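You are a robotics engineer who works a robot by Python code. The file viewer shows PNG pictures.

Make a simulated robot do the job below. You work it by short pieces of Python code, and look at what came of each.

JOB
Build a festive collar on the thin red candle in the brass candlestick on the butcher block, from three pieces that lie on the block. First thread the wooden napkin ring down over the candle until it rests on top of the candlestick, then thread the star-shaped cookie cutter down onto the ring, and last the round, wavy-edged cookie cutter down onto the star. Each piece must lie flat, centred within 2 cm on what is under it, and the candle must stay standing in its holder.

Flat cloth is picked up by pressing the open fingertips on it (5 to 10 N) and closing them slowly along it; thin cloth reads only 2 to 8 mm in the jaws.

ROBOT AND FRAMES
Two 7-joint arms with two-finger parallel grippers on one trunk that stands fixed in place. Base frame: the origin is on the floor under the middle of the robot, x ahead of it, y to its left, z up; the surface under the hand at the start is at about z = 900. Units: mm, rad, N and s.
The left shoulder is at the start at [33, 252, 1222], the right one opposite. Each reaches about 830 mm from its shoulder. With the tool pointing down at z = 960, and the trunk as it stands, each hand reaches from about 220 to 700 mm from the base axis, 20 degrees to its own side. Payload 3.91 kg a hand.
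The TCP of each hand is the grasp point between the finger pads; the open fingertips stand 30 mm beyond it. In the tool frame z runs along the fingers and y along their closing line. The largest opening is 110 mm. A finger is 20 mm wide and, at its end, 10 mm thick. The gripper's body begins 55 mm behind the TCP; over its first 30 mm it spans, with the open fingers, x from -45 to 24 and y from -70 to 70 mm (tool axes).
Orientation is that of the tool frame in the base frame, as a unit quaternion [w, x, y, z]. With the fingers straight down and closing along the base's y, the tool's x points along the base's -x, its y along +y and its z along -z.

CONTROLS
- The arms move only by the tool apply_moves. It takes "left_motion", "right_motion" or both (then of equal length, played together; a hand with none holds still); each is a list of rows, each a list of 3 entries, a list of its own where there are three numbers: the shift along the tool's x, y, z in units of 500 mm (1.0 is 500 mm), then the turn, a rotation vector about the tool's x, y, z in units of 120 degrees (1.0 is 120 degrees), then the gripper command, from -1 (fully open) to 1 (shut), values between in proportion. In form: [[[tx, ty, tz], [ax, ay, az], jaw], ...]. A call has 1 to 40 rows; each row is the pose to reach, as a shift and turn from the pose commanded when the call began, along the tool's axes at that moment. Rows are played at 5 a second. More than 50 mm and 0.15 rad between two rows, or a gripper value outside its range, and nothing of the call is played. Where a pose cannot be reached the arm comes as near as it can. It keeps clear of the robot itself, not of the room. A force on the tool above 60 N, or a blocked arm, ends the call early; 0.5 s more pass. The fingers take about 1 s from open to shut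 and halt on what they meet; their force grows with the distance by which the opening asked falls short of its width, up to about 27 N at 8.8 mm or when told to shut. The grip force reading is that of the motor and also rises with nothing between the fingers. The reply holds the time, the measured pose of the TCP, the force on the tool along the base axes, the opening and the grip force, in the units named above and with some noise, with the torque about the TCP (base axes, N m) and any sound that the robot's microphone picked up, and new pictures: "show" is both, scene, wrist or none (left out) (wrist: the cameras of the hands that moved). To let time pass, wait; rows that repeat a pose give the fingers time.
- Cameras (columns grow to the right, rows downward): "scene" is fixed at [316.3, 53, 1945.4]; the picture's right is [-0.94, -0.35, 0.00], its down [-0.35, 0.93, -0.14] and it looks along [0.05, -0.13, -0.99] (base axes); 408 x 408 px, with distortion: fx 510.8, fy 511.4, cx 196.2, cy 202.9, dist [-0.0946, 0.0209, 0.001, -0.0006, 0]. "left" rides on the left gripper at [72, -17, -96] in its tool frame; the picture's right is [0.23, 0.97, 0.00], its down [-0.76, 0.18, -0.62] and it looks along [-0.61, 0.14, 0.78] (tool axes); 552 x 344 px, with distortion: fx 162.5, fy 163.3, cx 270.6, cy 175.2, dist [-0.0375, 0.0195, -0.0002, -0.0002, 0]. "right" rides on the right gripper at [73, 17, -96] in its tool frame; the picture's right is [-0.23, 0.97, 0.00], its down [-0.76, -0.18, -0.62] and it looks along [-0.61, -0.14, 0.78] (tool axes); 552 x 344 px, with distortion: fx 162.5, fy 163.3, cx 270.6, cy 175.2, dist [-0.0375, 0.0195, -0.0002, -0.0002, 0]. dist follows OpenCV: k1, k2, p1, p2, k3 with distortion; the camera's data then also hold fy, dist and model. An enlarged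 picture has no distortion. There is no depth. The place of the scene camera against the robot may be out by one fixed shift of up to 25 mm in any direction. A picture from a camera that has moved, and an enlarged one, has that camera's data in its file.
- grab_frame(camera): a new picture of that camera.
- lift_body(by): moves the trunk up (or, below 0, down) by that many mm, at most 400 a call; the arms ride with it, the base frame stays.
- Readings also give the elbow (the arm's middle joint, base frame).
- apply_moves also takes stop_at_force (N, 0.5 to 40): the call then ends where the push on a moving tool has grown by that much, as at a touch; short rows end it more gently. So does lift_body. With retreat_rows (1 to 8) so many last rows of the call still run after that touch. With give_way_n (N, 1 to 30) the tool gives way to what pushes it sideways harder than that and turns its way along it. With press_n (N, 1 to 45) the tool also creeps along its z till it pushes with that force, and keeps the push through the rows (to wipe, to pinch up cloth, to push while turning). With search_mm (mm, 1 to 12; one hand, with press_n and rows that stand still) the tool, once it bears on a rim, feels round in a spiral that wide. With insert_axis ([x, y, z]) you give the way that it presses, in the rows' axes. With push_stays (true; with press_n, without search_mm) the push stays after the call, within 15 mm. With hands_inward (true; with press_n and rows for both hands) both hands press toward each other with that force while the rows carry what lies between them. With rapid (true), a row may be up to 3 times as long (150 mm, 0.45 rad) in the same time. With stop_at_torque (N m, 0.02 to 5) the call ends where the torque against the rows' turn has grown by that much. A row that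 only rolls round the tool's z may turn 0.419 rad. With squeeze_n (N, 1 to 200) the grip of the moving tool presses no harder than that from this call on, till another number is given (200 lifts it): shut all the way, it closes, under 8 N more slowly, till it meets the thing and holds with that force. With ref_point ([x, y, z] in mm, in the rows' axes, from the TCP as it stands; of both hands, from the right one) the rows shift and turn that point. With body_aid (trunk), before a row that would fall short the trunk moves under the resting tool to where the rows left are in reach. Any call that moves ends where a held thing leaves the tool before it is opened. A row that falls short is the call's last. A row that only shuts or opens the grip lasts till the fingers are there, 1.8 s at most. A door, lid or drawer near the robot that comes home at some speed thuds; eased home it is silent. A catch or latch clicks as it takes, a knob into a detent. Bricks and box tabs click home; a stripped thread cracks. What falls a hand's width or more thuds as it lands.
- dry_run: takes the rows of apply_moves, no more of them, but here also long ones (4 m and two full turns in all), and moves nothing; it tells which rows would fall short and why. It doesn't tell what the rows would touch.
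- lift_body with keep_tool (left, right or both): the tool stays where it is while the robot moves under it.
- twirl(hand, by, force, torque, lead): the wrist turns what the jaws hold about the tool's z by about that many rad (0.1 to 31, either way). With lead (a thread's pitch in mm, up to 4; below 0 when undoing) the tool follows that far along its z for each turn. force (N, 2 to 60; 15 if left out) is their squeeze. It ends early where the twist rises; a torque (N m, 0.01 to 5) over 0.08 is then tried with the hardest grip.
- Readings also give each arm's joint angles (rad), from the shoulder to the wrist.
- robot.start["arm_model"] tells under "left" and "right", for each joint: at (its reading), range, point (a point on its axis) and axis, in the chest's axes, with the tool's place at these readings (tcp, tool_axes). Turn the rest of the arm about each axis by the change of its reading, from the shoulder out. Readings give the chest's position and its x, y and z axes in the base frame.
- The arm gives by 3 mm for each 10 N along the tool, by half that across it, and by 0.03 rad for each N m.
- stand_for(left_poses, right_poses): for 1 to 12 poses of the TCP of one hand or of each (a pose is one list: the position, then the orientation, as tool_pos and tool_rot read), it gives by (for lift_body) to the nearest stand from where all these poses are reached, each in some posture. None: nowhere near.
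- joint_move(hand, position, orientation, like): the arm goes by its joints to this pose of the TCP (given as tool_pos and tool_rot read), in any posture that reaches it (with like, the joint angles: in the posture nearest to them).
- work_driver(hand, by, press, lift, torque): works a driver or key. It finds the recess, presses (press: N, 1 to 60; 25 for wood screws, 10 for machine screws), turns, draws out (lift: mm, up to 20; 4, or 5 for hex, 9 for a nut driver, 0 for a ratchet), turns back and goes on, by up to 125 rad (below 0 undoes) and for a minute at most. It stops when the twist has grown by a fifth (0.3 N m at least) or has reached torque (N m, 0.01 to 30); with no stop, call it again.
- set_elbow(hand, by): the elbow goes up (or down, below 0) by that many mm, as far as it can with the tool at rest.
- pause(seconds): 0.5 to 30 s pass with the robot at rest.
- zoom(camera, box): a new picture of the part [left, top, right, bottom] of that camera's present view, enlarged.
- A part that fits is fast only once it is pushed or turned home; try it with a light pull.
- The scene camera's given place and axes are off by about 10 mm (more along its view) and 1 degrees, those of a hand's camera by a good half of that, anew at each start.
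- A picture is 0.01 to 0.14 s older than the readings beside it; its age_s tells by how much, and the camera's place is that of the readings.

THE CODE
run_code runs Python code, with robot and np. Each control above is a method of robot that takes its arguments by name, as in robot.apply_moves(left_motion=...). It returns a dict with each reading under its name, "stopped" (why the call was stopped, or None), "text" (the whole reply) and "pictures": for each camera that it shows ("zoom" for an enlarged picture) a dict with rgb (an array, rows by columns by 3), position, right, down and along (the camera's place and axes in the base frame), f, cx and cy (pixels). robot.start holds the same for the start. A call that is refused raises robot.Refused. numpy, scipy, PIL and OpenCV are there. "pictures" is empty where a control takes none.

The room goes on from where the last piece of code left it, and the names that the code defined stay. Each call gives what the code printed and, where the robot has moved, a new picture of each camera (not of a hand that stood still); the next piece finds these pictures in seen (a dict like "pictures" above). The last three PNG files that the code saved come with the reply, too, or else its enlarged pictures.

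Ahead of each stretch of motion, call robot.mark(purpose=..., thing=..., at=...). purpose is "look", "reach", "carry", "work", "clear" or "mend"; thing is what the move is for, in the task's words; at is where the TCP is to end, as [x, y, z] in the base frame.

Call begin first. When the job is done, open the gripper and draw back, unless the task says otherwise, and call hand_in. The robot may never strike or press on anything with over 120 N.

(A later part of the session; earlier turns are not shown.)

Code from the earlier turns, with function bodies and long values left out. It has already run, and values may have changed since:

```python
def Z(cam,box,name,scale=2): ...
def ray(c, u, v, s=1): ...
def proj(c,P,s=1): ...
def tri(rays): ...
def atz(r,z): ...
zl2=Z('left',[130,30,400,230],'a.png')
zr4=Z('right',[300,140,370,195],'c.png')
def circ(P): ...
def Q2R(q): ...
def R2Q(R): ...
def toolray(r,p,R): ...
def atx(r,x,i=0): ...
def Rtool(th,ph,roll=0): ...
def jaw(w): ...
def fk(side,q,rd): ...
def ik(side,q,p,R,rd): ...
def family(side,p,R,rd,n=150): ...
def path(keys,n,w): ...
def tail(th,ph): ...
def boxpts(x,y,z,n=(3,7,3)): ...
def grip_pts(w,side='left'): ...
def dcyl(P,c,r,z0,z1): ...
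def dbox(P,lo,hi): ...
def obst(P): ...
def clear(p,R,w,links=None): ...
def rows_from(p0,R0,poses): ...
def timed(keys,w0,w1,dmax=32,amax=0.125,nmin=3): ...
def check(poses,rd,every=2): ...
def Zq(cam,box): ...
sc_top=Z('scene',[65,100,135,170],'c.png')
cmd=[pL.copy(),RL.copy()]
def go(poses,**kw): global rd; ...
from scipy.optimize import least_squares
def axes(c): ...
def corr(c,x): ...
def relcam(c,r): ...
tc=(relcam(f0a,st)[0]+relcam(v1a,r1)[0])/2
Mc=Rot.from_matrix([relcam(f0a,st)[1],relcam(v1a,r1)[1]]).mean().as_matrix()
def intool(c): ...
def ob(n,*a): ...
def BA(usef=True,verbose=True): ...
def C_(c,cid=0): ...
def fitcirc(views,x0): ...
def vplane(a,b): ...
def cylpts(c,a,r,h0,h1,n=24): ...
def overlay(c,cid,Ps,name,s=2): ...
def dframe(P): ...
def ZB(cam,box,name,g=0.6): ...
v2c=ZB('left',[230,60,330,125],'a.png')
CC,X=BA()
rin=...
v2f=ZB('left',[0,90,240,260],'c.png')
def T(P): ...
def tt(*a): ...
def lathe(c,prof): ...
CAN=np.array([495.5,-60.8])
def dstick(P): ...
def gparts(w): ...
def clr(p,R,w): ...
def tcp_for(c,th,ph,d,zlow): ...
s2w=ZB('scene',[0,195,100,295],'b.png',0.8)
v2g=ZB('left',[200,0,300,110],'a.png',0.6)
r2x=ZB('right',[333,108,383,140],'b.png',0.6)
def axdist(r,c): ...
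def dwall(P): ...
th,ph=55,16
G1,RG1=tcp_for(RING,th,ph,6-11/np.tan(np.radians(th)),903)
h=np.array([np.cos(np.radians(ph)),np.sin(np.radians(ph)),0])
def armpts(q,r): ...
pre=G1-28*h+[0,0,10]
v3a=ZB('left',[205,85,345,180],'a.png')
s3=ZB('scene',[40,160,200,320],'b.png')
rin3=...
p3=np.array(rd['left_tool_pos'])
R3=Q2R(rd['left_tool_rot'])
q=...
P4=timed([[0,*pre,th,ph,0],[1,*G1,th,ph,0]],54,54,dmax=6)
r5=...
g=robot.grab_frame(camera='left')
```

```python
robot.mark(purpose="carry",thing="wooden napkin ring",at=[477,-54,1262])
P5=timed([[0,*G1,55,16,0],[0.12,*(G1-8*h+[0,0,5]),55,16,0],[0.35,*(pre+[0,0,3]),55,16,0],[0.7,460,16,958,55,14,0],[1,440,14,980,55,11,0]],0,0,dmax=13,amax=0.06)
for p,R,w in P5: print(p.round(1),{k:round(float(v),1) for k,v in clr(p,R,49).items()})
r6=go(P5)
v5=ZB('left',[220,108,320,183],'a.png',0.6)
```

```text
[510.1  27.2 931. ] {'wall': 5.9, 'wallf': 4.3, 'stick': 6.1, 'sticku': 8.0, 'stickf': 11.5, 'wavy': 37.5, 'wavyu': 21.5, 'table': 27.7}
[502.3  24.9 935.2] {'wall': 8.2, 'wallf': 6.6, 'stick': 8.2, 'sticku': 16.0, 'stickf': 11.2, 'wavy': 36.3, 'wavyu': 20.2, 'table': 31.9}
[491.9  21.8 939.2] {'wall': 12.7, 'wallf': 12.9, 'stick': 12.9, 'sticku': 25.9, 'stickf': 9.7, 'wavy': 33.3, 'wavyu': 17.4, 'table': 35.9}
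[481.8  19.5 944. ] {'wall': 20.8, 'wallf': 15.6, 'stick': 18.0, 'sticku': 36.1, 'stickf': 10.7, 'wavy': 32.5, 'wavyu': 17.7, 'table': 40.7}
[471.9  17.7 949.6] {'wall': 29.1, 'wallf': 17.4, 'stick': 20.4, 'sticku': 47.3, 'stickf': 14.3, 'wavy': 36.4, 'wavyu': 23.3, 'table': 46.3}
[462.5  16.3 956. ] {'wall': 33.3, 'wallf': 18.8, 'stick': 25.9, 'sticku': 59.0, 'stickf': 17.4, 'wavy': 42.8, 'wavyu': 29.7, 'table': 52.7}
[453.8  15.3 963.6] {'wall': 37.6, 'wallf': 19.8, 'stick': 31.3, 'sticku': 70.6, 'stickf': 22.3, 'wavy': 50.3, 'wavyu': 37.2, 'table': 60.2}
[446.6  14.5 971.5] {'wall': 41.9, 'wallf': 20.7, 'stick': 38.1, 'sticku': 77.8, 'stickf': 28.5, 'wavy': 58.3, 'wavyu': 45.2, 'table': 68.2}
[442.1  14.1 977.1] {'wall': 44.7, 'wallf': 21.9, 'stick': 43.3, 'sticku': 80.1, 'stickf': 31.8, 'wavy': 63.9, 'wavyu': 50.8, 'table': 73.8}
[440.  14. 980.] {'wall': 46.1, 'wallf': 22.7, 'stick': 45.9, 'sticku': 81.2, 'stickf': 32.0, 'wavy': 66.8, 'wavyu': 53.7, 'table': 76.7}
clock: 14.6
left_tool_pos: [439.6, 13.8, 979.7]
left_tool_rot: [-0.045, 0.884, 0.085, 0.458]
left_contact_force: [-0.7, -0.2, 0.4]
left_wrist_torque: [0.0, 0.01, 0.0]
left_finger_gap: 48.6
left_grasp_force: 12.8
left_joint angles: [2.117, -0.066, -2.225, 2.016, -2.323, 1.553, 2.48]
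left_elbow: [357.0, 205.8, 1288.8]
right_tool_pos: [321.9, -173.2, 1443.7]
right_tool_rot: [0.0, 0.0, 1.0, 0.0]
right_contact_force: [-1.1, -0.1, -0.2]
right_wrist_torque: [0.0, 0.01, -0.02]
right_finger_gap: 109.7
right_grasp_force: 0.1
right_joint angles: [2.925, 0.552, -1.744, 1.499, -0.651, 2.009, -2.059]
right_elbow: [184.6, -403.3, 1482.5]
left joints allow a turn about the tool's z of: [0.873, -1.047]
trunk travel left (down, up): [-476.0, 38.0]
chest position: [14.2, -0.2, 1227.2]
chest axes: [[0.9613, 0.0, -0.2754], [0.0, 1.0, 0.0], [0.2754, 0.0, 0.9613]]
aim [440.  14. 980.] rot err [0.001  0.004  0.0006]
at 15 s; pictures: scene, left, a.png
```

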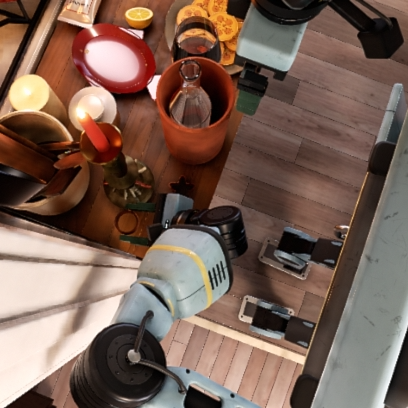

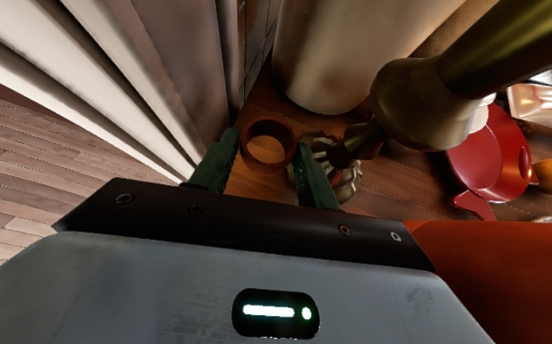

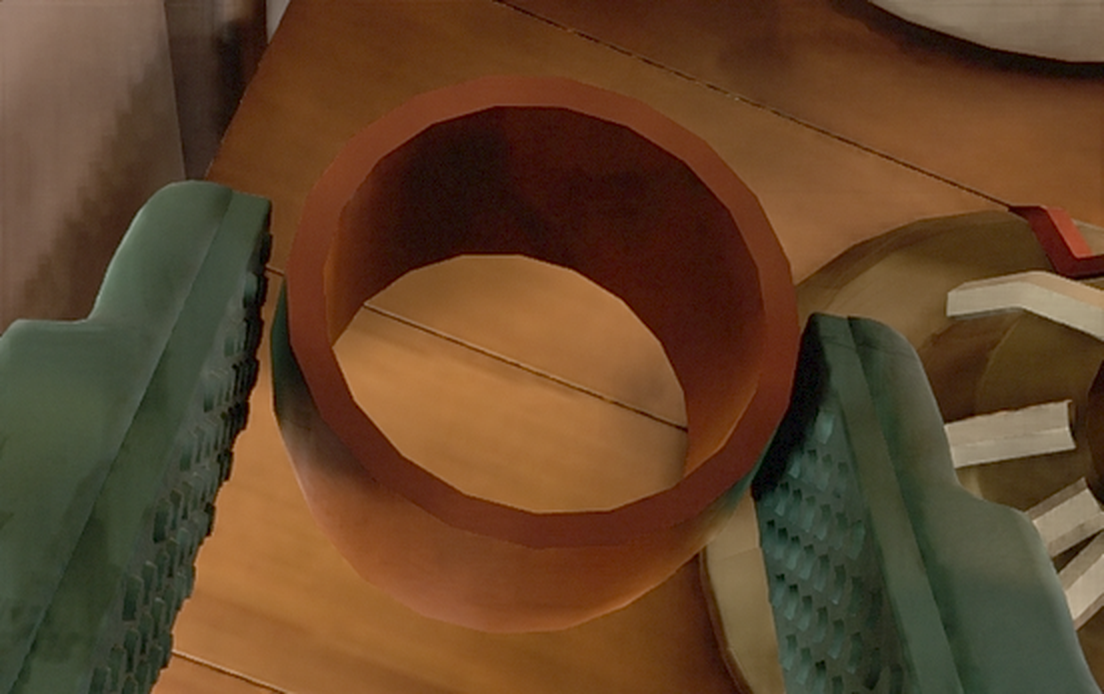

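```python
def CT(c): return corr(intool(c),CC[0])
def fit_tube(c,top,bot,r,H0,th):
    up0=Rtool(th,0).T@[0,0,1.];rt=[ray(CT(c),*p,2) for p in top];rb=[ray(CT(c),*p,2) for p in bot]
    e1=np.array([0,1.,0]);e2=np.cross(up0,e1)
    def f(x):
        n=up0+x[3]*e1+x[4]*e2;n/=np.linalg.norm(n);out=[]
        for rs,c0 in ((rt,x[:3]),(rb,x[:3]-n*x[5])):
            for o,d in rs: out.append(np.linalg.norm(o+d*((c0-o)@n)/(d@n)-c0)-r)
        return out+[(x[5]-H0)*0.05]
    s=least_squares(f,[10,0,15,0,0,H0]);return s.x,np.abs(s.fun).max()
top=[(497,106),(563,108),(627,126),(685,162),(730,209),(758,266),(767,330),(759,390),(733,443),(686,482),(615,509),(537,512),(468,497),(409,460),(361,408),(333,346),(326,279),(341,214),(378,160),(432,124)]
bot=[(366,304),(408,272),(461,256),(519,255),(577,271),(628,302),(665,344),(686,396),(689,445)]
xr,e=fit_tube(v5,top,bot,18.8,28,55);print(xr.round(3),e,'top centre at grasp',np.array(r5['left_tool_pos'])+Q2R(r5['left_tool_rot'])@xr[:3])
PH=-22;hh=np.array([np.cos(np.radians(PH)),np.sin(np.radians(PH)),0])
look=np.array([*CAN,1385])-(20+52)*hh;print(look)
P6=timed([[0,440,14,980,55,11,0],[0.3,420,8,1110,55,3,0],[0.7,416,-14,1290,55,-14,0],[1,*look,55,PH,0]],0,0,dmax=34)
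q=rd['left_joint angles']
for p,R,w in P6:
    q,e,P=ik('left',q,p,R,rd);c_=clr(p,R,49);ring=cylpts(p+R@xr[:3],np.array([0,0,1.]),24,0,-28)
    print(p.round(),int(c_['wall']),int(c_['wallf']),int(c_['stick']),int(c_['stickf']),int(dstick(ring)),clear(p,R,49),[int(dframe(a)) for a in armpts(q,rd)])
fin=[(np.array([*CAN,1400])-20*hh,Rtool(55,PH),0),(np.array([*CAN,1258])-20*hh,Rtool(55,PH),0)]
print([clear(p,R,49) for p,R,w in fin])
print(robot.dry_run(left_motion=rows_from(cmd[0],cmd[1],P6+fin))['text'])
```

```text
[10.504  0.208 18.92   0.002 -0.012 25.832] 0.3243293428458358 top centre at grasp [534.65801543  33.3642772  925.38292744]
[ 428.74276247  -33.82832527 1385.        ]
[437.  14. 992.] 47 23 50 29 41 {'frame': 19, 'stick': 21, 'candle': 133, 'cooler': 69, 'block': 68, 'rhand': 261} [27, 36, 47]
[ 432.   13. 1017.] 51 26 67 24 32 {'frame': 20, 'stick': 19, 'candle': 119, 'cooler': 70, 'block': 93, 'rhand': 238} [31, 39, 52]
[ 427.   12. 1048.] 55 28 76 24 33 {'frame': 22, 'stick': 25, 'candle': 107, 'cooler': 71, 'block': 124, 'rhand': 211} [37, 46, 59]
[ 422.   10. 1079.] 58 30 81 37 39 {'frame': 24, 'stick': 35, 'candle': 102, 'cooler': 71, 'block': 155, 'rhand': 185} [45, 54, 63]
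[ 420.    8. 1110.] 59 34 82 37 45 {'frame': 27, 'stick': 36, 'candle': 103, 'cooler': 73, 'block': 186, 'rhand': 160} [55, 62, 66]
[ 419.    5. 1142.] 60 37 86 36 43 {'frame': 29, 'stick': 36, 'candle': 93, 'cooler': 79, 'block': 218, 'rhand': 139} [68, 71, 70]
[ 418.    2. 1173.] 61 40 81 36 40 {'frame': 33, 'stick': 35, 'candle': 72, 'cooler': 89, 'block': 249, 'rhand': 118} [83, 80, 76]
[ 417.   -1. 1204.] 62 43 88 34 34 {'frame': 37, 'stick': 26, 'candle': 52, 'cooler': 100, 'block': 280, 'rhand': 99} [98, 92, 82]
[ 416.   -6. 1235.] 62 47 102 25 22 {'frame': 42, 'stick': 25, 'candle': 46, 'cooler': 113, 'block': 311, 'rhand': 82} [111, 101, 88]
[ 416.  -10. 1267.] 61 52 121 36 19 {'frame': 43, 'stick': 41, 'candle': 47, 'cooler': 129, 'block': 343, 'rhand': 74} [123, 109, 93]
[ 416.  -15. 1298.] 60 57 139 55 38 {'frame': 42, 'stick': 60, 'candle': 48, 'cooler': 129, 'block': 374, 'rhand': 58} [133, 116, 96]
[ 418.  -21. 1328.] 59 62 156 79 67 {'frame': 41, 'stick': 86, 'candle': 46, 'cooler': 133, 'block': 405, 'rhand': 42} [140, 120, 96]
[ 423.  -27. 1357.] 57 66 172 104 94 {'frame': 40, 'stick': 111, 'candle': 42, 'cooler': 142, 'block': 433, 'rhand': 29} [143, 122, 94]
[ 427.  -31. 1376.] 56 69 184 121 113 {'frame': 41, 'stick': 128, 'candle': 45, 'cooler': 151, 'block': 452, 'rhand': 26} [143, 121, 92]
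[ 429.  -34. 1385.] 57 70 190 130 122 {'frame': 42, 'stick': 137, 'candle': 49, 'cooler': 156, 'block': 461, 'rhand': 25} [143, 120, 90]
[{'frame': 42, 'stick': 149, 'candle': 32, 'cooler': 167, 'block': 476, 'rhand': 25}, {'frame': 42, 'stick': 7, 'candle': 14, 'cooler': 94, 'block': 334, 'rhand': 55}]
every row is in reach
at 15 s; pictures: scene
```

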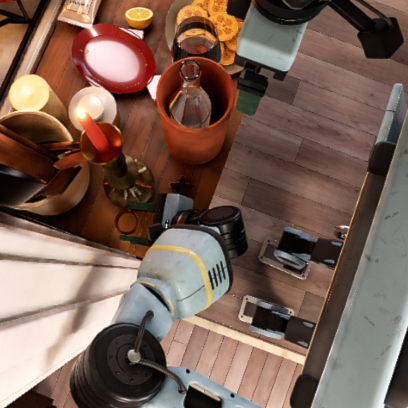

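```python
look[2]=1392
P6=timed([[0,440,14,980,55,11,0],[0.3,417,8,1110,55,3,0],[0.7,412,-11,1290,55,-15,0],[1,*look,55,PH,0]],0,0,dmax=34)
r7=go(P6)
v7a=ZB('left',[205,50,345,185],'a.png',0.9);s7=ZB('scene',[65,100,135,170],'b.png',1);r7v=ZB('right',[300,110,430,195],'c.png',0.8)
```

```text
clock: 18.0
left_tool_pos: [429.3, -34.0, 1392.4]
left_tool_rot: [0.089, 0.872, -0.167, 0.452]
left_contact_force: [-0.1, -0.2, -0.4]
left_wrist_torque: [-0.03, 0.01, 0.01]
left_finger_gap: 48.6
left_grasp_force: 13.2
left_joint angles: [2.649, 0.319, -1.522, 1.822, -1.662, 1.297, 1.271]
left_elbow: [259.6, 326.5, 1454.5]
right_tool_pos: [322.5, -173.2, 1443.4]
right_tool_rot: [0.0, 0.0, 1.0, 0.0]
right_contact_force: [0.4, -0.6, 0.3]
right_wrist_torque: [-0.02, 0.02, -0.01]
right_finger_gap: 109.7
right_grasp_force: 0.1
right_joint angles: [2.934, 0.55, -1.751, 1.497, -0.648, 2.009, -2.063]
right_elbow: [178.0, -401.8, 1484.0]
left joints allow a turn about the tool's z of: [4.189, -1.745]
trunk travel left (down, up): [-476.0, 38.0]
chest position: [14.8, 0.6, 1228.0]
chest axes: [[0.9604, 0.0, -0.2786], [0.0, 1.0, 0.0], [0.2786, 0.0, 0.9604]]
aim [ 428.7  -33.8 1392. ] rot err [-0.0029  0.0041  0.0033]
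at 18 s; pictures: scene, left, a.png, b.png, c.png
```

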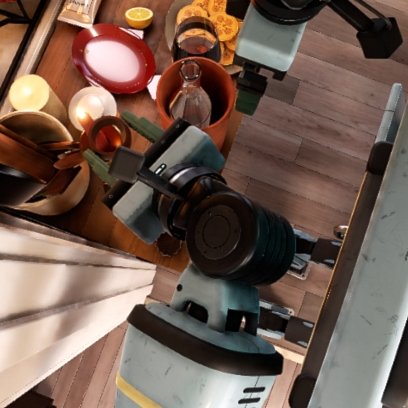

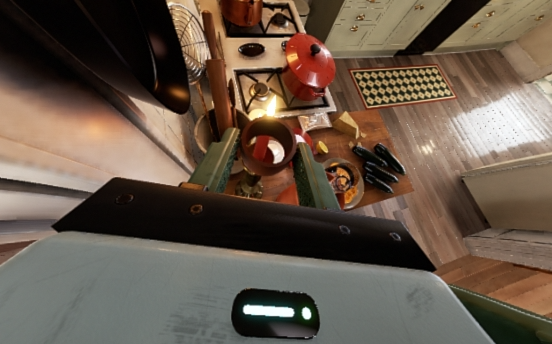

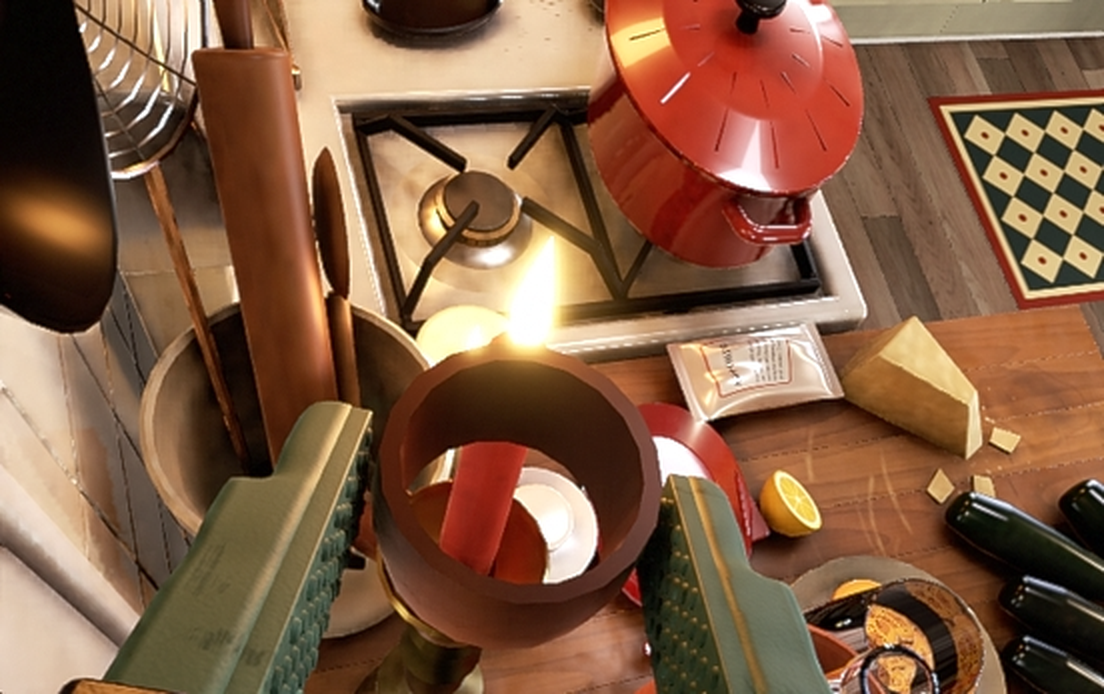

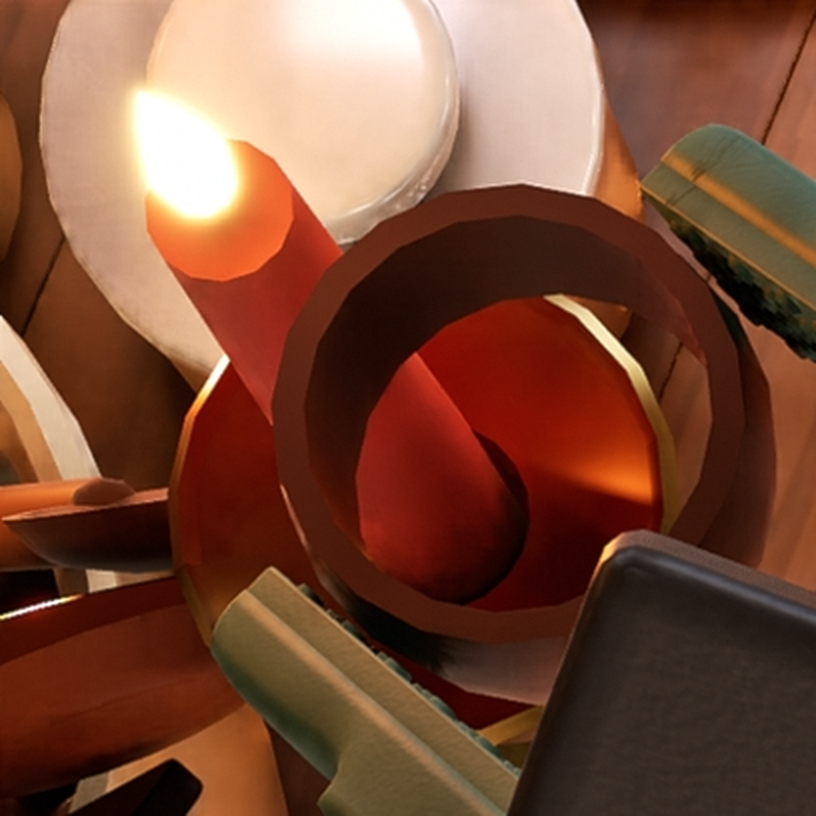

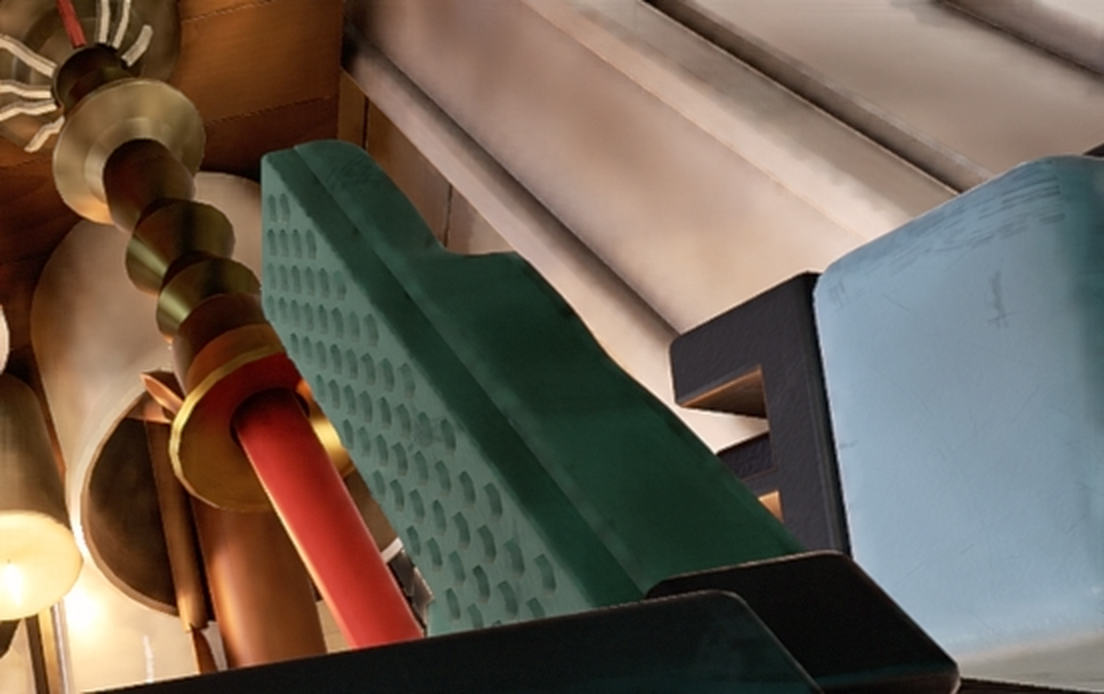

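```python
p7=np.array(rd['left_tool_pos']);R7=Q2R(rd['left_tool_rot']);rt=p7+R7@xr[:3];print('ring top',rt)
sin_=[(520,215),(585,224),(640,256),(683,300),(709,360),(714,425),(700,485),(510,611),(440,602),(382,572),(338,528),(311,465),(305,405),(320,345),(355,288),(405,245),(460,222)]
for zz in (rt[2]-8,rt[2],rt[2]+8): print(round(zz),circ([atz(ray(C_(s7,2),*p,2),zz) for p in sin_]))
print('flame tip',tri([ray(C_(v7a),551,238,2),ray(C_(s7,2),138,92,2)]))
print('axis',vplane(ray(C_(v7a),493,445,2),ray(C_(zr4,1),678,615,2)),vplane(ray(C_(v7a),470,550,2),ray(C_(zr4,1),560,400,2)))
print([axdist(ray(C_(v7a),*p,2),CAN) for p in [(461,448),(440,545),(526,450),(495,560)]])
print([axdist(ray(C_(zr4,1),*p,2),CAN) for p in [(470,330),(625,622),(560,275),(738,603)]])
ct=[(243,141),(275,160),(293,190),(290,235),(262,268),(225,281),(188,276),(160,252),(146,215)]
for zz in (1340,1345,1350,1355): print(zz,circ([atz(ray(C_(s7,2),*p,2),zz) for p in ct]))
v7b=ZB('left',[225,100,315,190],'a.png',0.9)
```

```text
ring top [ 449.19611753  -42.19657862 1390.09594445]
1382 (array([451.8, -47.6]), np.float64(19.4), np.float64(0.2))
1390 (array([449.8, -46.1]), np.float64(19.1), np.float64(0.2))
1398 (array([447.8, -44.5]), np.float64(18.8), np.float64(0.2))
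flame tip (array([ 498.1,  -63.2, 1379.6]), [1.5, 1.5])
axis [498.2 -61.1] [496.7 -62.3]
[(8.9, 1304.3), (9.6, 1236.7), (7.6, 1312.5), (10.0, 1237.5)]
[(10.2, 1238.0), (8.8, 1318.9), (8.6, 1235.0), (7.2, 1324.1)]
1340 (array([498.2, -64.8]), np.float64(7.6), np.float64(0.1))
1345 (array([496.6, -63.8]), np.float64(7.5), np.float64(0.1))
1350 (array([495.1, -62.8]), np.float64(7.5), np.float64(0.1))
1355 (array([493.5, -61.7]), np.float64(7.4), np.float64(0.1))
at 18 s; pictures: a.png
```

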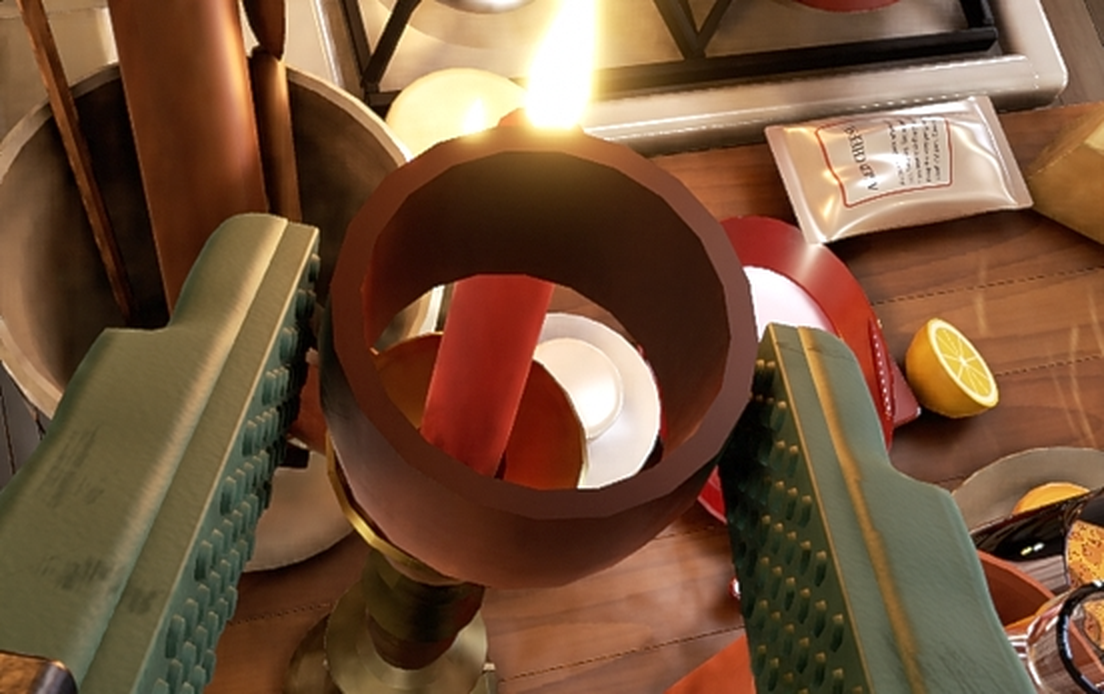

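```python
CAN=np.array([496.,-60.8]);RP=Rtool(55,PH)
off=RP@xr[:3];tx,ty=CAN-off[:2]-[0.4,-0.2];print(off,tx,ty)
P7=timed([[0,*cmd[0],55,PH,0],[0.3,tx-14,ty+5.6,1397,55,PH,0],[0.5,tx,ty,1389,55,PH,0],[1,tx,ty,1325,55,PH,0]],0,0,dmax=11)
for p,R,w in P7: print((p+off-[*CAN,28]).round(1))
r8=go(P7)
v8a=ZB('left',[215,70,335,195],'a.png',0.9);s8=ZB('scene',[65,100,135,170],'b.png',1);r8v=ZB('right',[300,140,370,195],'c.png',0.8)
```

```text
[19.87807312 -8.25588254 -2.24737147] 475.7219268839564 -52.344117458140516
[ -43.6   17.2 1363.1]
[ -35.9   14.2 1365.1]
[ -26.    10.4 1366.4]
[ -16.1    6.5 1366.8]
[  -6.5    2.6 1364.8]
[  -0.4    0.2 1357.4]
[  -0.4    0.2 1346.7]
[  -0.4    0.2 1336.1]
[  -0.4    0.2 1325.4]
[  -0.4    0.2 1314.7]
[  -0.4    0.2 1304.7]
[  -0.4    0.2 1298.1]
[  -0.4    0.2 1294.8]
clock: 20.9
left_tool_pos: [476.1, -53.2, 1322.4]
left_tool_rot: [0.089, 0.872, -0.167, 0.452]
left_contact_force: [0.1, -0.3, 0.0]
left_wrist_torque: [-0.03, 0.0, 0.02]
left_finger_gap: 48.6
left_grasp_force: 12.7
left_joint angles: [2.529, 0.269, -1.634, 1.817, -1.831, 1.192, 1.34]
left_elbow: [290.1, 309.9, 1427.4]
right_tool_pos: [322.2, -173.2, 1443.6]
right_tool_rot: [0.0, 0.0, 1.0, 0.0]
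right_contact_force: [-0.6, 0.1, 0.0]
right_wrist_torque: [0.01, -0.06, -0.02]
right_finger_gap: 109.7
right_grasp_force: 0.2
right_joint angles: [2.934, 0.55, -1.751, 1.497, -0.648, 2.009, -2.063]
right_elbow: [178.0, -401.8, 1484.0]
left joints allow a turn about the tool's z of: [4.363, -1.745]
trunk travel left (down, up): [-476.0, 38.0]
chest position: [14.4, 0.6, 1228.2]
chest axes: [[0.9606, 0.0, -0.278], [0.0, 1.0, 0.0], [0.278, 0.0, 0.9606]]
aim [ 475.7  -52.3 1325. ] rot err [-0.0029  0.0041  0.0033]
at 21 s; pictures: scene, left, a.png, b.png, c.png
```

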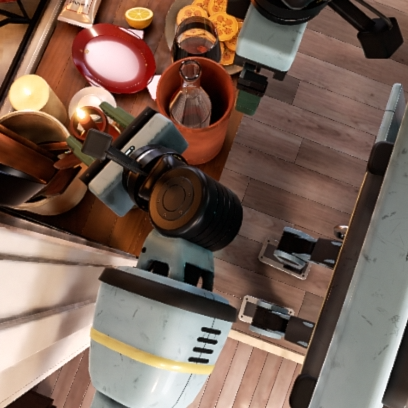

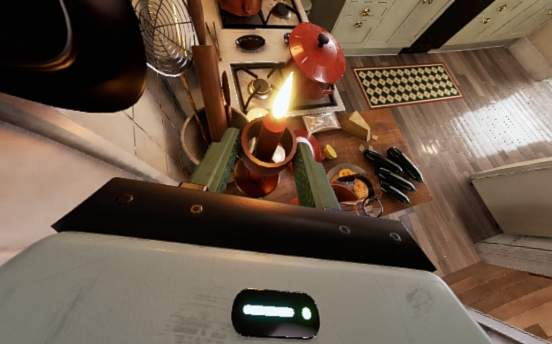

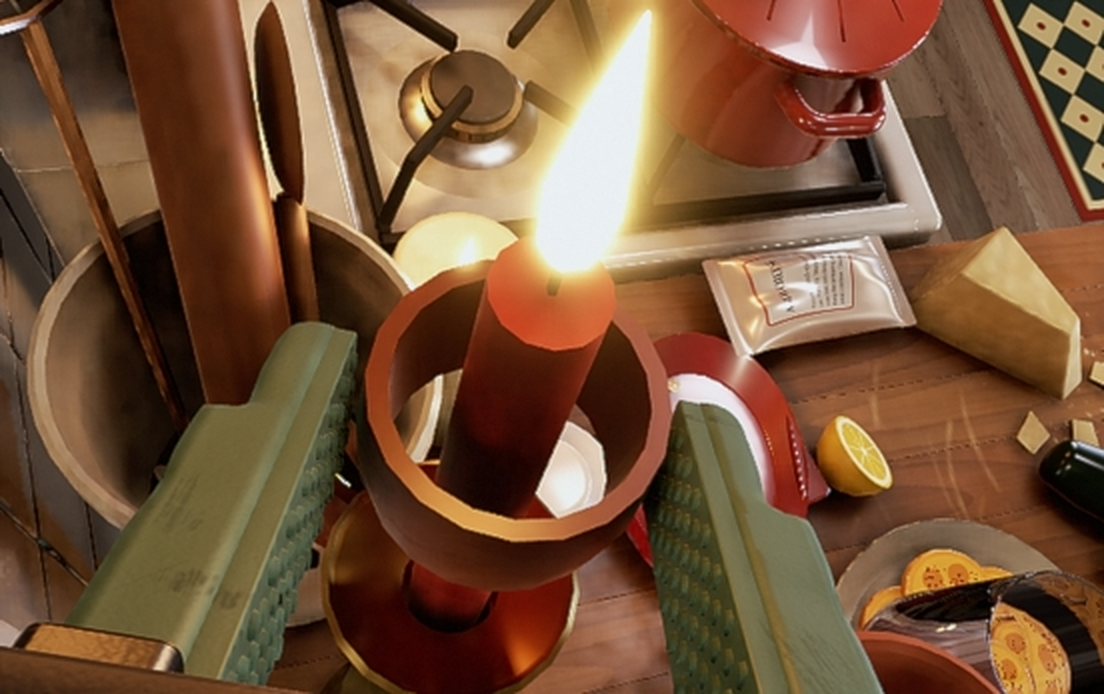

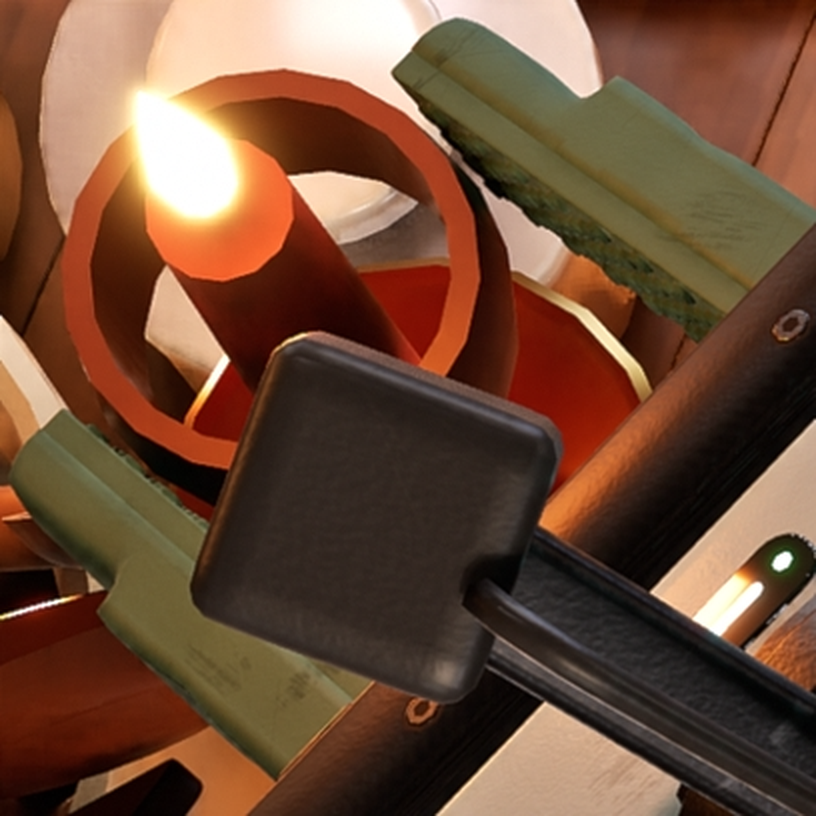

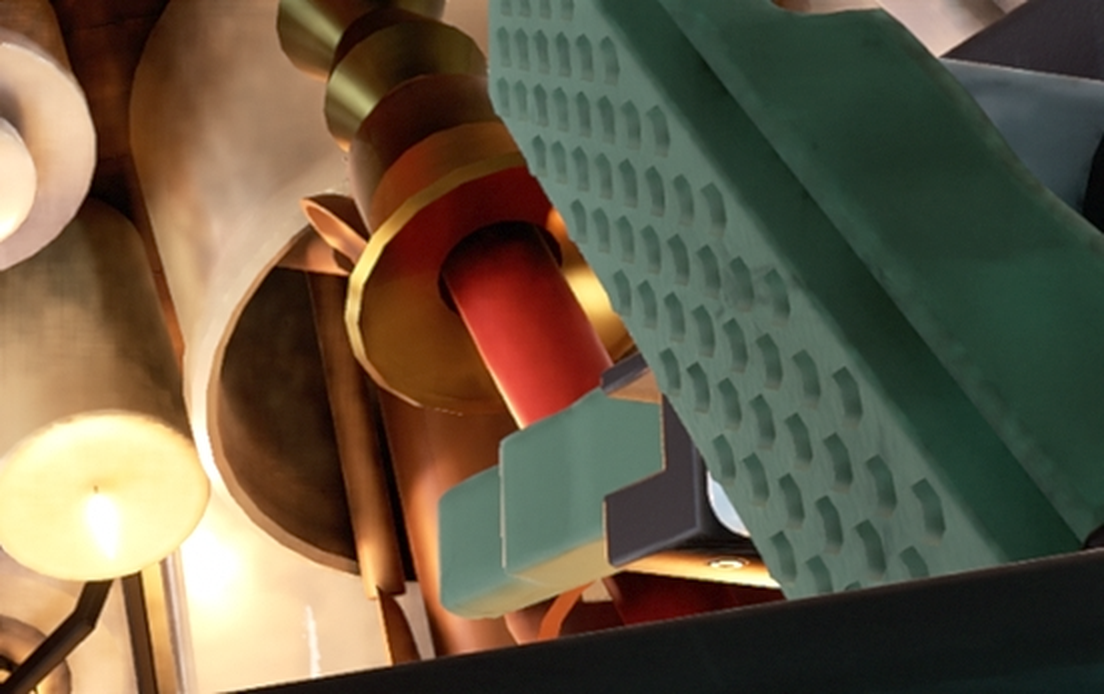

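```python
def tcp_of(c):
    R=axes(c)@Mc.T;return np.array(c['position'])-R@tc,R
v8b=ZB('left',[222,140,302,205],'a.png',0.7)
for c in (v8a,v8b):
    p8,R8=tcp_of(c);print(p8.round(1),'ring top',(p8+R8@xr[:3]).round(1))
print('flame tip',tri([ray(C_(v7a),551,238,2),ray(C_(v8a),648,10,2)]))
ct8=[(520,240),(497,257),(486,285),(491,313),(510,335),(540,349),(575,348),(603,332),(616,305),(610,275)]
for zz in (1343,1347,1351): print(zz,circ([atz(ray(C_(v8a),*p,2),zz) for p in ct8]))
print([axdist(ray(C_(v8a),*p,2),CAN) for p in [(480,300),(438,470),(605,340),(540,485)]])
d8=[(355,500),(330,535),(321,580),(329,628),(355,668),(540,678),(570,635),(579,590)]
for zz in (1226,1230,1234): print(zz,circ([atz(ray(C_(v8a),*p,2),zz) for p in d8]))
```

```text
[ 474.8  -53.7 1324.8] ring top [ 494.7  -62.  1322.5]
[ 474.8  -53.7 1324.8] ring top [ 494.7  -62.  1322.5]
flame tip (array([ 493.4,  -59.5, 1385.3]), [0.4, 0.4])
1343 (array([497.3, -62.3]), np.float64(7.8), np.float64(0.2))
1347 (array([494.9, -60.9]), np.float64(7.5), np.float64(0.2))
1351 (array([492.4, -59.4]), np.float64(7.2), np.float64(0.2))
[(7.2, 1340.6), (8.0, 1288.2), (8.6, 1342.2), (9.4, 1297.1)]
1226 (array([494.8, -61.3]), np.float64(31.3), np.float64(0.2))
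1230 (array([493.7, -60.6]), np.float64(30.7), np.float64(0.2))
1234 (array([492.7, -60. ]), np.float64(30.1), np.float64(0.1))
at 21 s; pictures: a.png
```

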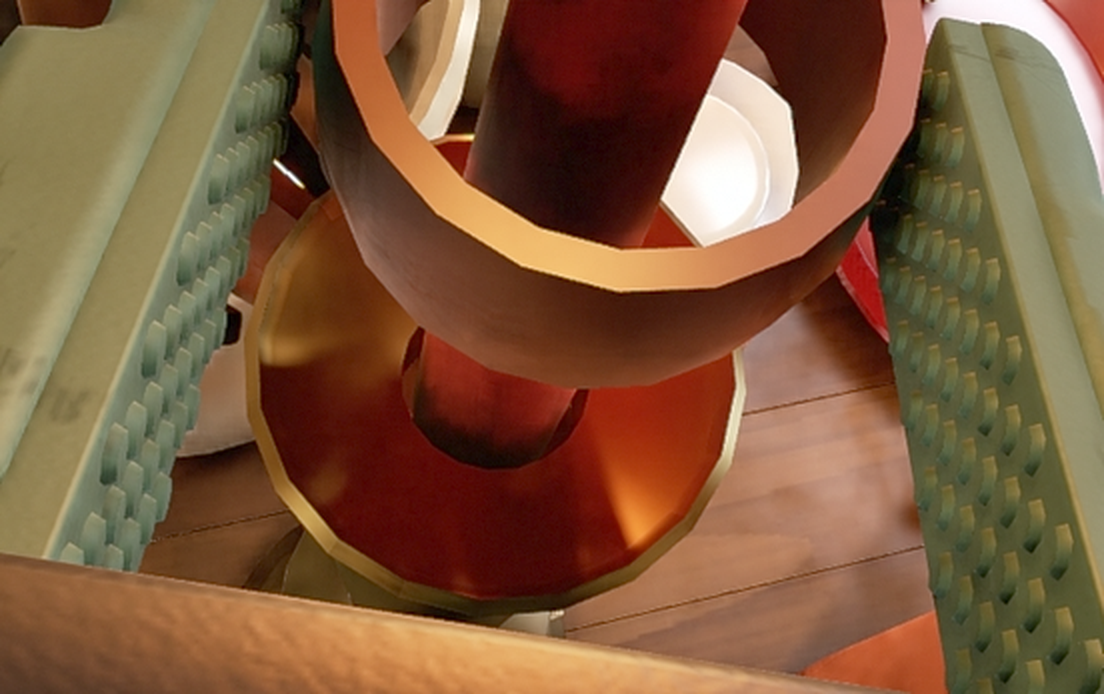

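```python
CAN=np.array([494.5,-60.9])
x0,y0,z0=cmd[0]
zs_=list(np.linspace(z0,1266,12)[1:])+[1263,1261]+list(np.arange(1259.8,1251,-1.2))
P8=[(np.array([x0-0.2*min(1,(i+1)/4),y0+1.0*min(1,(i+1)/4),z_]),RP,0) for i,z_ in enumerate(zs_)]
r9=go(P8,stop_at_force=2.5)
v9a=ZB('left',[205,100,335,200],'a.png',0.7);r9v=ZB('right',[300,140,370,195],'c.png',0.8);print(tcp_of(v9a)[0])
```

```text
clock: 24.4
left_tool_pos: [475.3, -52.0, 1264.2]
left_tool_rot: [0.089, 0.872, -0.167, 0.452]
left_contact_force: [-0.3, 0.9, -0.1]
left_wrist_torque: [0.0, 0.01, 0.01]
left_finger_gap: 48.6
left_grasp_force: 12.7
left_joint angles: [2.457, 0.271, -1.705, 1.93, -1.979, 1.169, 1.482]
left_elbow: [309.4, 312.3, 1401.7]
right_tool_pos: [320.9, -172.5, 1445.2]
right_tool_rot: [0.0, 0.0, 1.0, 0.0]
right_contact_force: [-1.2, 0.0, -1.5]
right_wrist_torque: [-0.01, 0.01, 0.0]
right_finger_gap: 109.7
right_grasp_force: 0.0
right_joint angles: [2.937, 0.55, -1.747, 1.494, -0.646, 2.012, -2.061]
right_elbow: [176.4, -401.3, 1482.4]
left joints allow a turn about the tool's z of: [4.712, -2.269]
trunk travel left (down, up): [-476.0, 38.0]
chest position: [14.6, 0.6, 1227.5]
chest axes: [[0.9601, 0.0, -0.2798], [0.0, 1.0, 0.0], [0.2798, 0.0, 0.9601]]
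stopped in row 14 (left hand): the force on the tool changed by as much as was asked; the commanded pose now lies on the row's line, as far along as the tool got
aim [ 475.5  -51.3 1251.4] rot err [-0.0029  0.0041  0.0033]
[ 473.9356132   -53.53627539 1263.31447014]
at 24 s; pictures: scene, left, a.png, c.png
```

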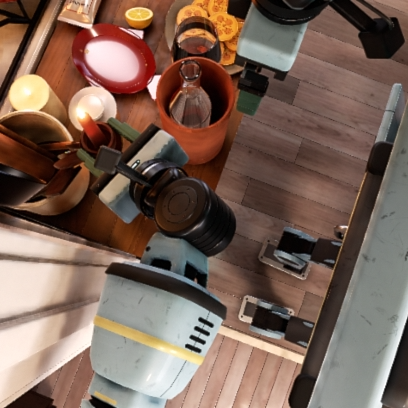

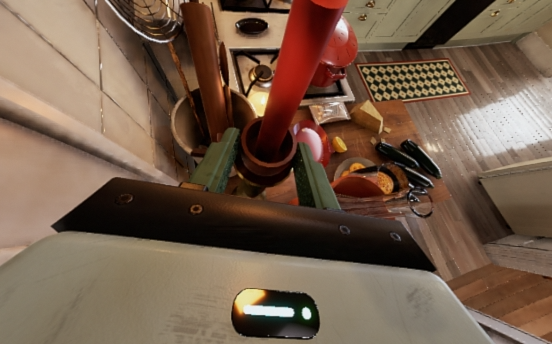

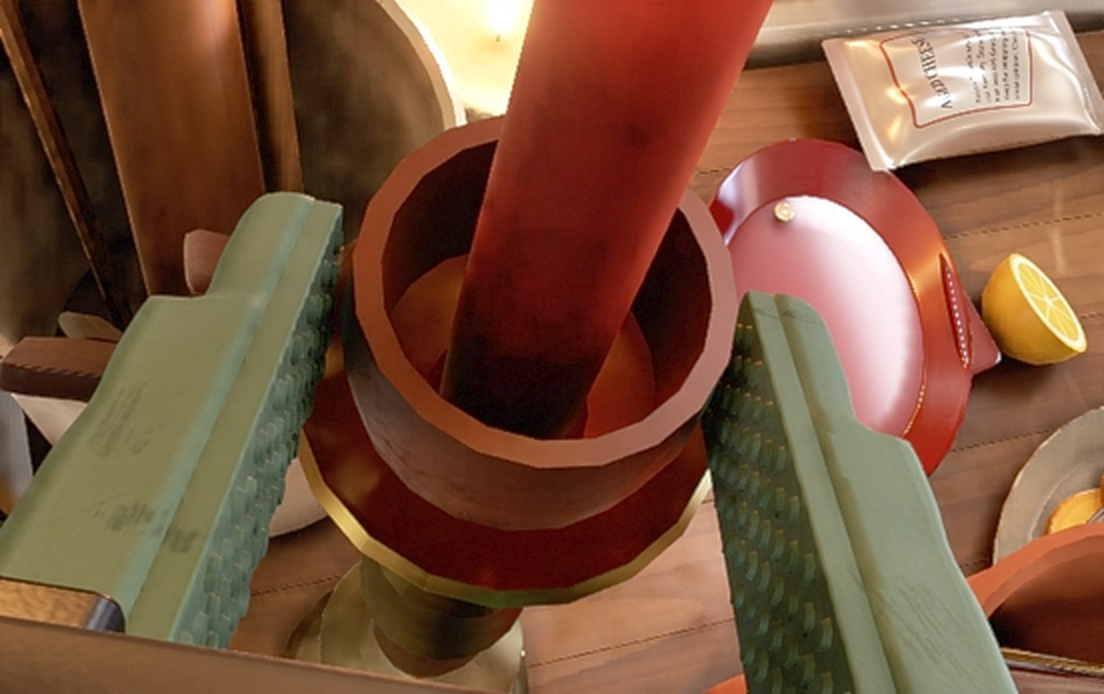

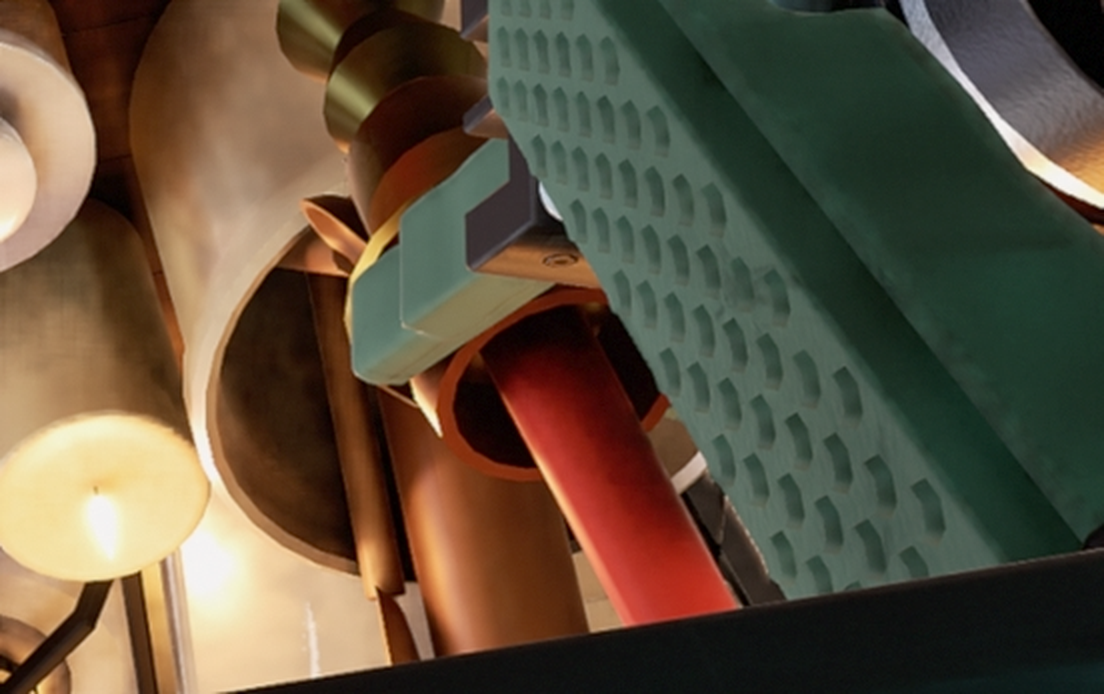

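```python
d8b=[(318,197),(271,258),(247,335),(248,416),(274,492),(327,556),(398,597),(480,615),(561,608),(634,577),(695,525),(733,459),(747,385)]
d9=[(300,457),(320,505),(362,555),(420,590),(495,607),(568,602),(640,572),(688,528),(710,485)]
print(fitcirc([(0,v8b,d8b),(0,v9a,d9)],[494,-61,1230,30.7]))
for zz in (1228,1231,1234,1237): print(zz,circ([atz(ray(C_(v8b),*p,2),zz) for p in d8b]),circ([atz(ray(C_(v9a),*p,2),zz) for p in d9]))
p9,R9=tcp_of(v9a);print('ring top',p9+R9@xr[:3])
top9=[(497,139),(462,150),(420,180),(395,220),(383,265),(386,312),(404,357),(440,396),(485,424),(538,439),(597,437),(648,419),(683,388),(704,348),(713,303),(706,258),(688,220)]
bot9=[(392,308),(412,280),(445,260),(470,254),(635,320),(652,360),(654,400)]
print(fit_tube(v9a,top9,bot9,18.8,26,55))
for i in range(4):
    c=Zq('left',[205,100,335,200]);print(tcp_of(c)[0].round(1))
```

```text
(array([ 493.2,  -60.3, 1234. ,   30.2]), np.float64(1.13))
1228 (array([494.9, -61. ]), np.float64(31.1), np.float64(0.4)) (array([493.8, -61.8]), np.float64(30.5), np.float64(0.4))
1231 (array([494.1, -60.6]), np.float64(30.6), np.float64(0.4)) (array([492.8, -61.2]), np.float64(30.0), np.float64(0.3))
1234 (array([493.4, -60.1]), np.float64(30.2), np.float64(0.4)) (array([491.7, -60.5]), np.float64(29.3), np.float64(0.3))
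1237 (array([492.5, -59.6]), np.float64(29.7), np.float64(0.4)) (array([490.6, -59.8]), np.float64(28.7), np.float64(0.3))
ring top [ 493.81006228  -61.77769746 1260.98352575]
(array([10.47929242,  0.11765885, 19.08851154,  0.0098181 ,  0.00420476, 25.51177416]), np.float64(0.3166566308442924))
[ 473.9  -53.5 1263.3]
[ 473.9  -53.5 1263.3]
[ 473.9  -53.5 1263.3]
[ 473.9  -53.5 1263.3]
at 24 s; pictures: 105_zoom.png, 106_zoom.png, 107_zoom.png
```

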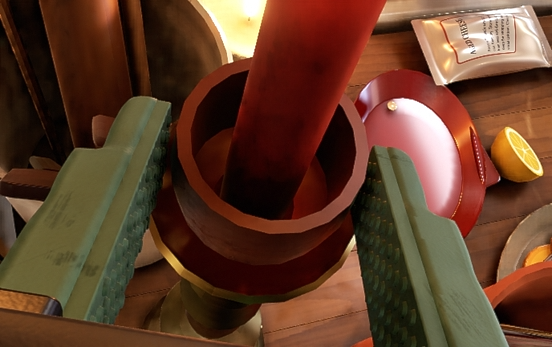

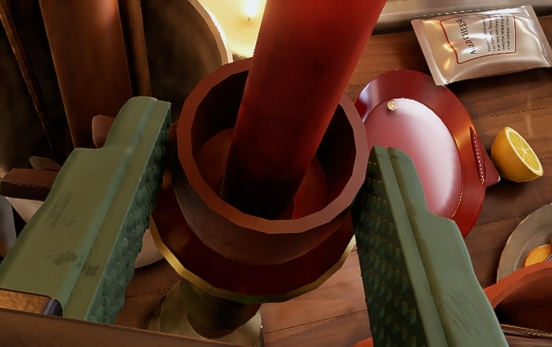

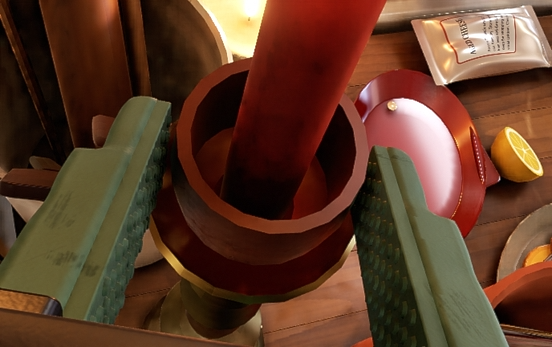

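```python
rr_=[(600,305),(550,309),(505,332),(470,362),(455,395),(458,430),(485,458),(535,469)]
dr_=[(520,150),(450,168),(385,225),(350,290),(346,320),(352,345),(390,390),(450,413),(500,413),(625,352)]
for zz in (1255,1260,1265): print('ring',zz,circ([atz(ray(C_(r9v,1),*p,2),zz) for p in rr_]))
for zz in (1225,1230,1235): print('dish',zz,circ([atz(ray(C_(r9v,1),*p,2),zz) for p in dr_]))
ds_=[(440,257),(525,274),(590,312),(640,362),(668,440),(679,515),(660,600),(580,700),(490,746),(410,757),(330,742),(260,705),(205,645),(176,570),(170,495),(186,420)]
for zz in (1225,1230,1235): print('dish scene',zz,circ([atz(ray(C_(sc_top,2),*p,2),zz) for p in ds_]))
s9=ZB('scene',[65,100,135,170],'a.png',0.7)
v9b=ZB('left',[225,135,305,195],'b.png',0.55)
print([axdist(ray(C_(v9a),*p,2),(p9+R9@xr[:3])[:2]) for p in [(532,5),(480,210),(441,390),(770,5),(665,225),(570,425)]])
```

```text
ring 1255 (array([503.8, -59.3]), np.float64(19.1), np.float64(0.5))
ring 1260 (array([499.5, -60.9]), np.float64(18.8), np.float64(0.4))
ring 1265 (array([495.3, -62.5]), np.float64(18.5), np.float64(0.4))
dish 1225 (array([501.3, -59.4]), np.float64(31.5), np.float64(0.8))
dish 1230 (array([497.5, -60.9]), np.float64(31.0), np.float64(0.8))
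dish 1235 (array([493.6, -62.4]), np.float64(30.5), np.float64(0.7))
dish scene 1225 (array([497. , -63.1]), np.float64(31.2), np.float64(0.5))
dish scene 1230 (array([495.8, -62.2]), np.float64(31.0), np.float64(0.5))
dish scene 1235 (array([494.4, -61.4]), np.float64(30.8), np.float64(0.5))
[(8.8, 1301.6), (9.5, 1272.1), (9.7, 1224.2), (7.7, 1310.1), (8.2, 1280.8), (9.2, 1228.3)]
at 24 s; pictures: a.png, b.png
```

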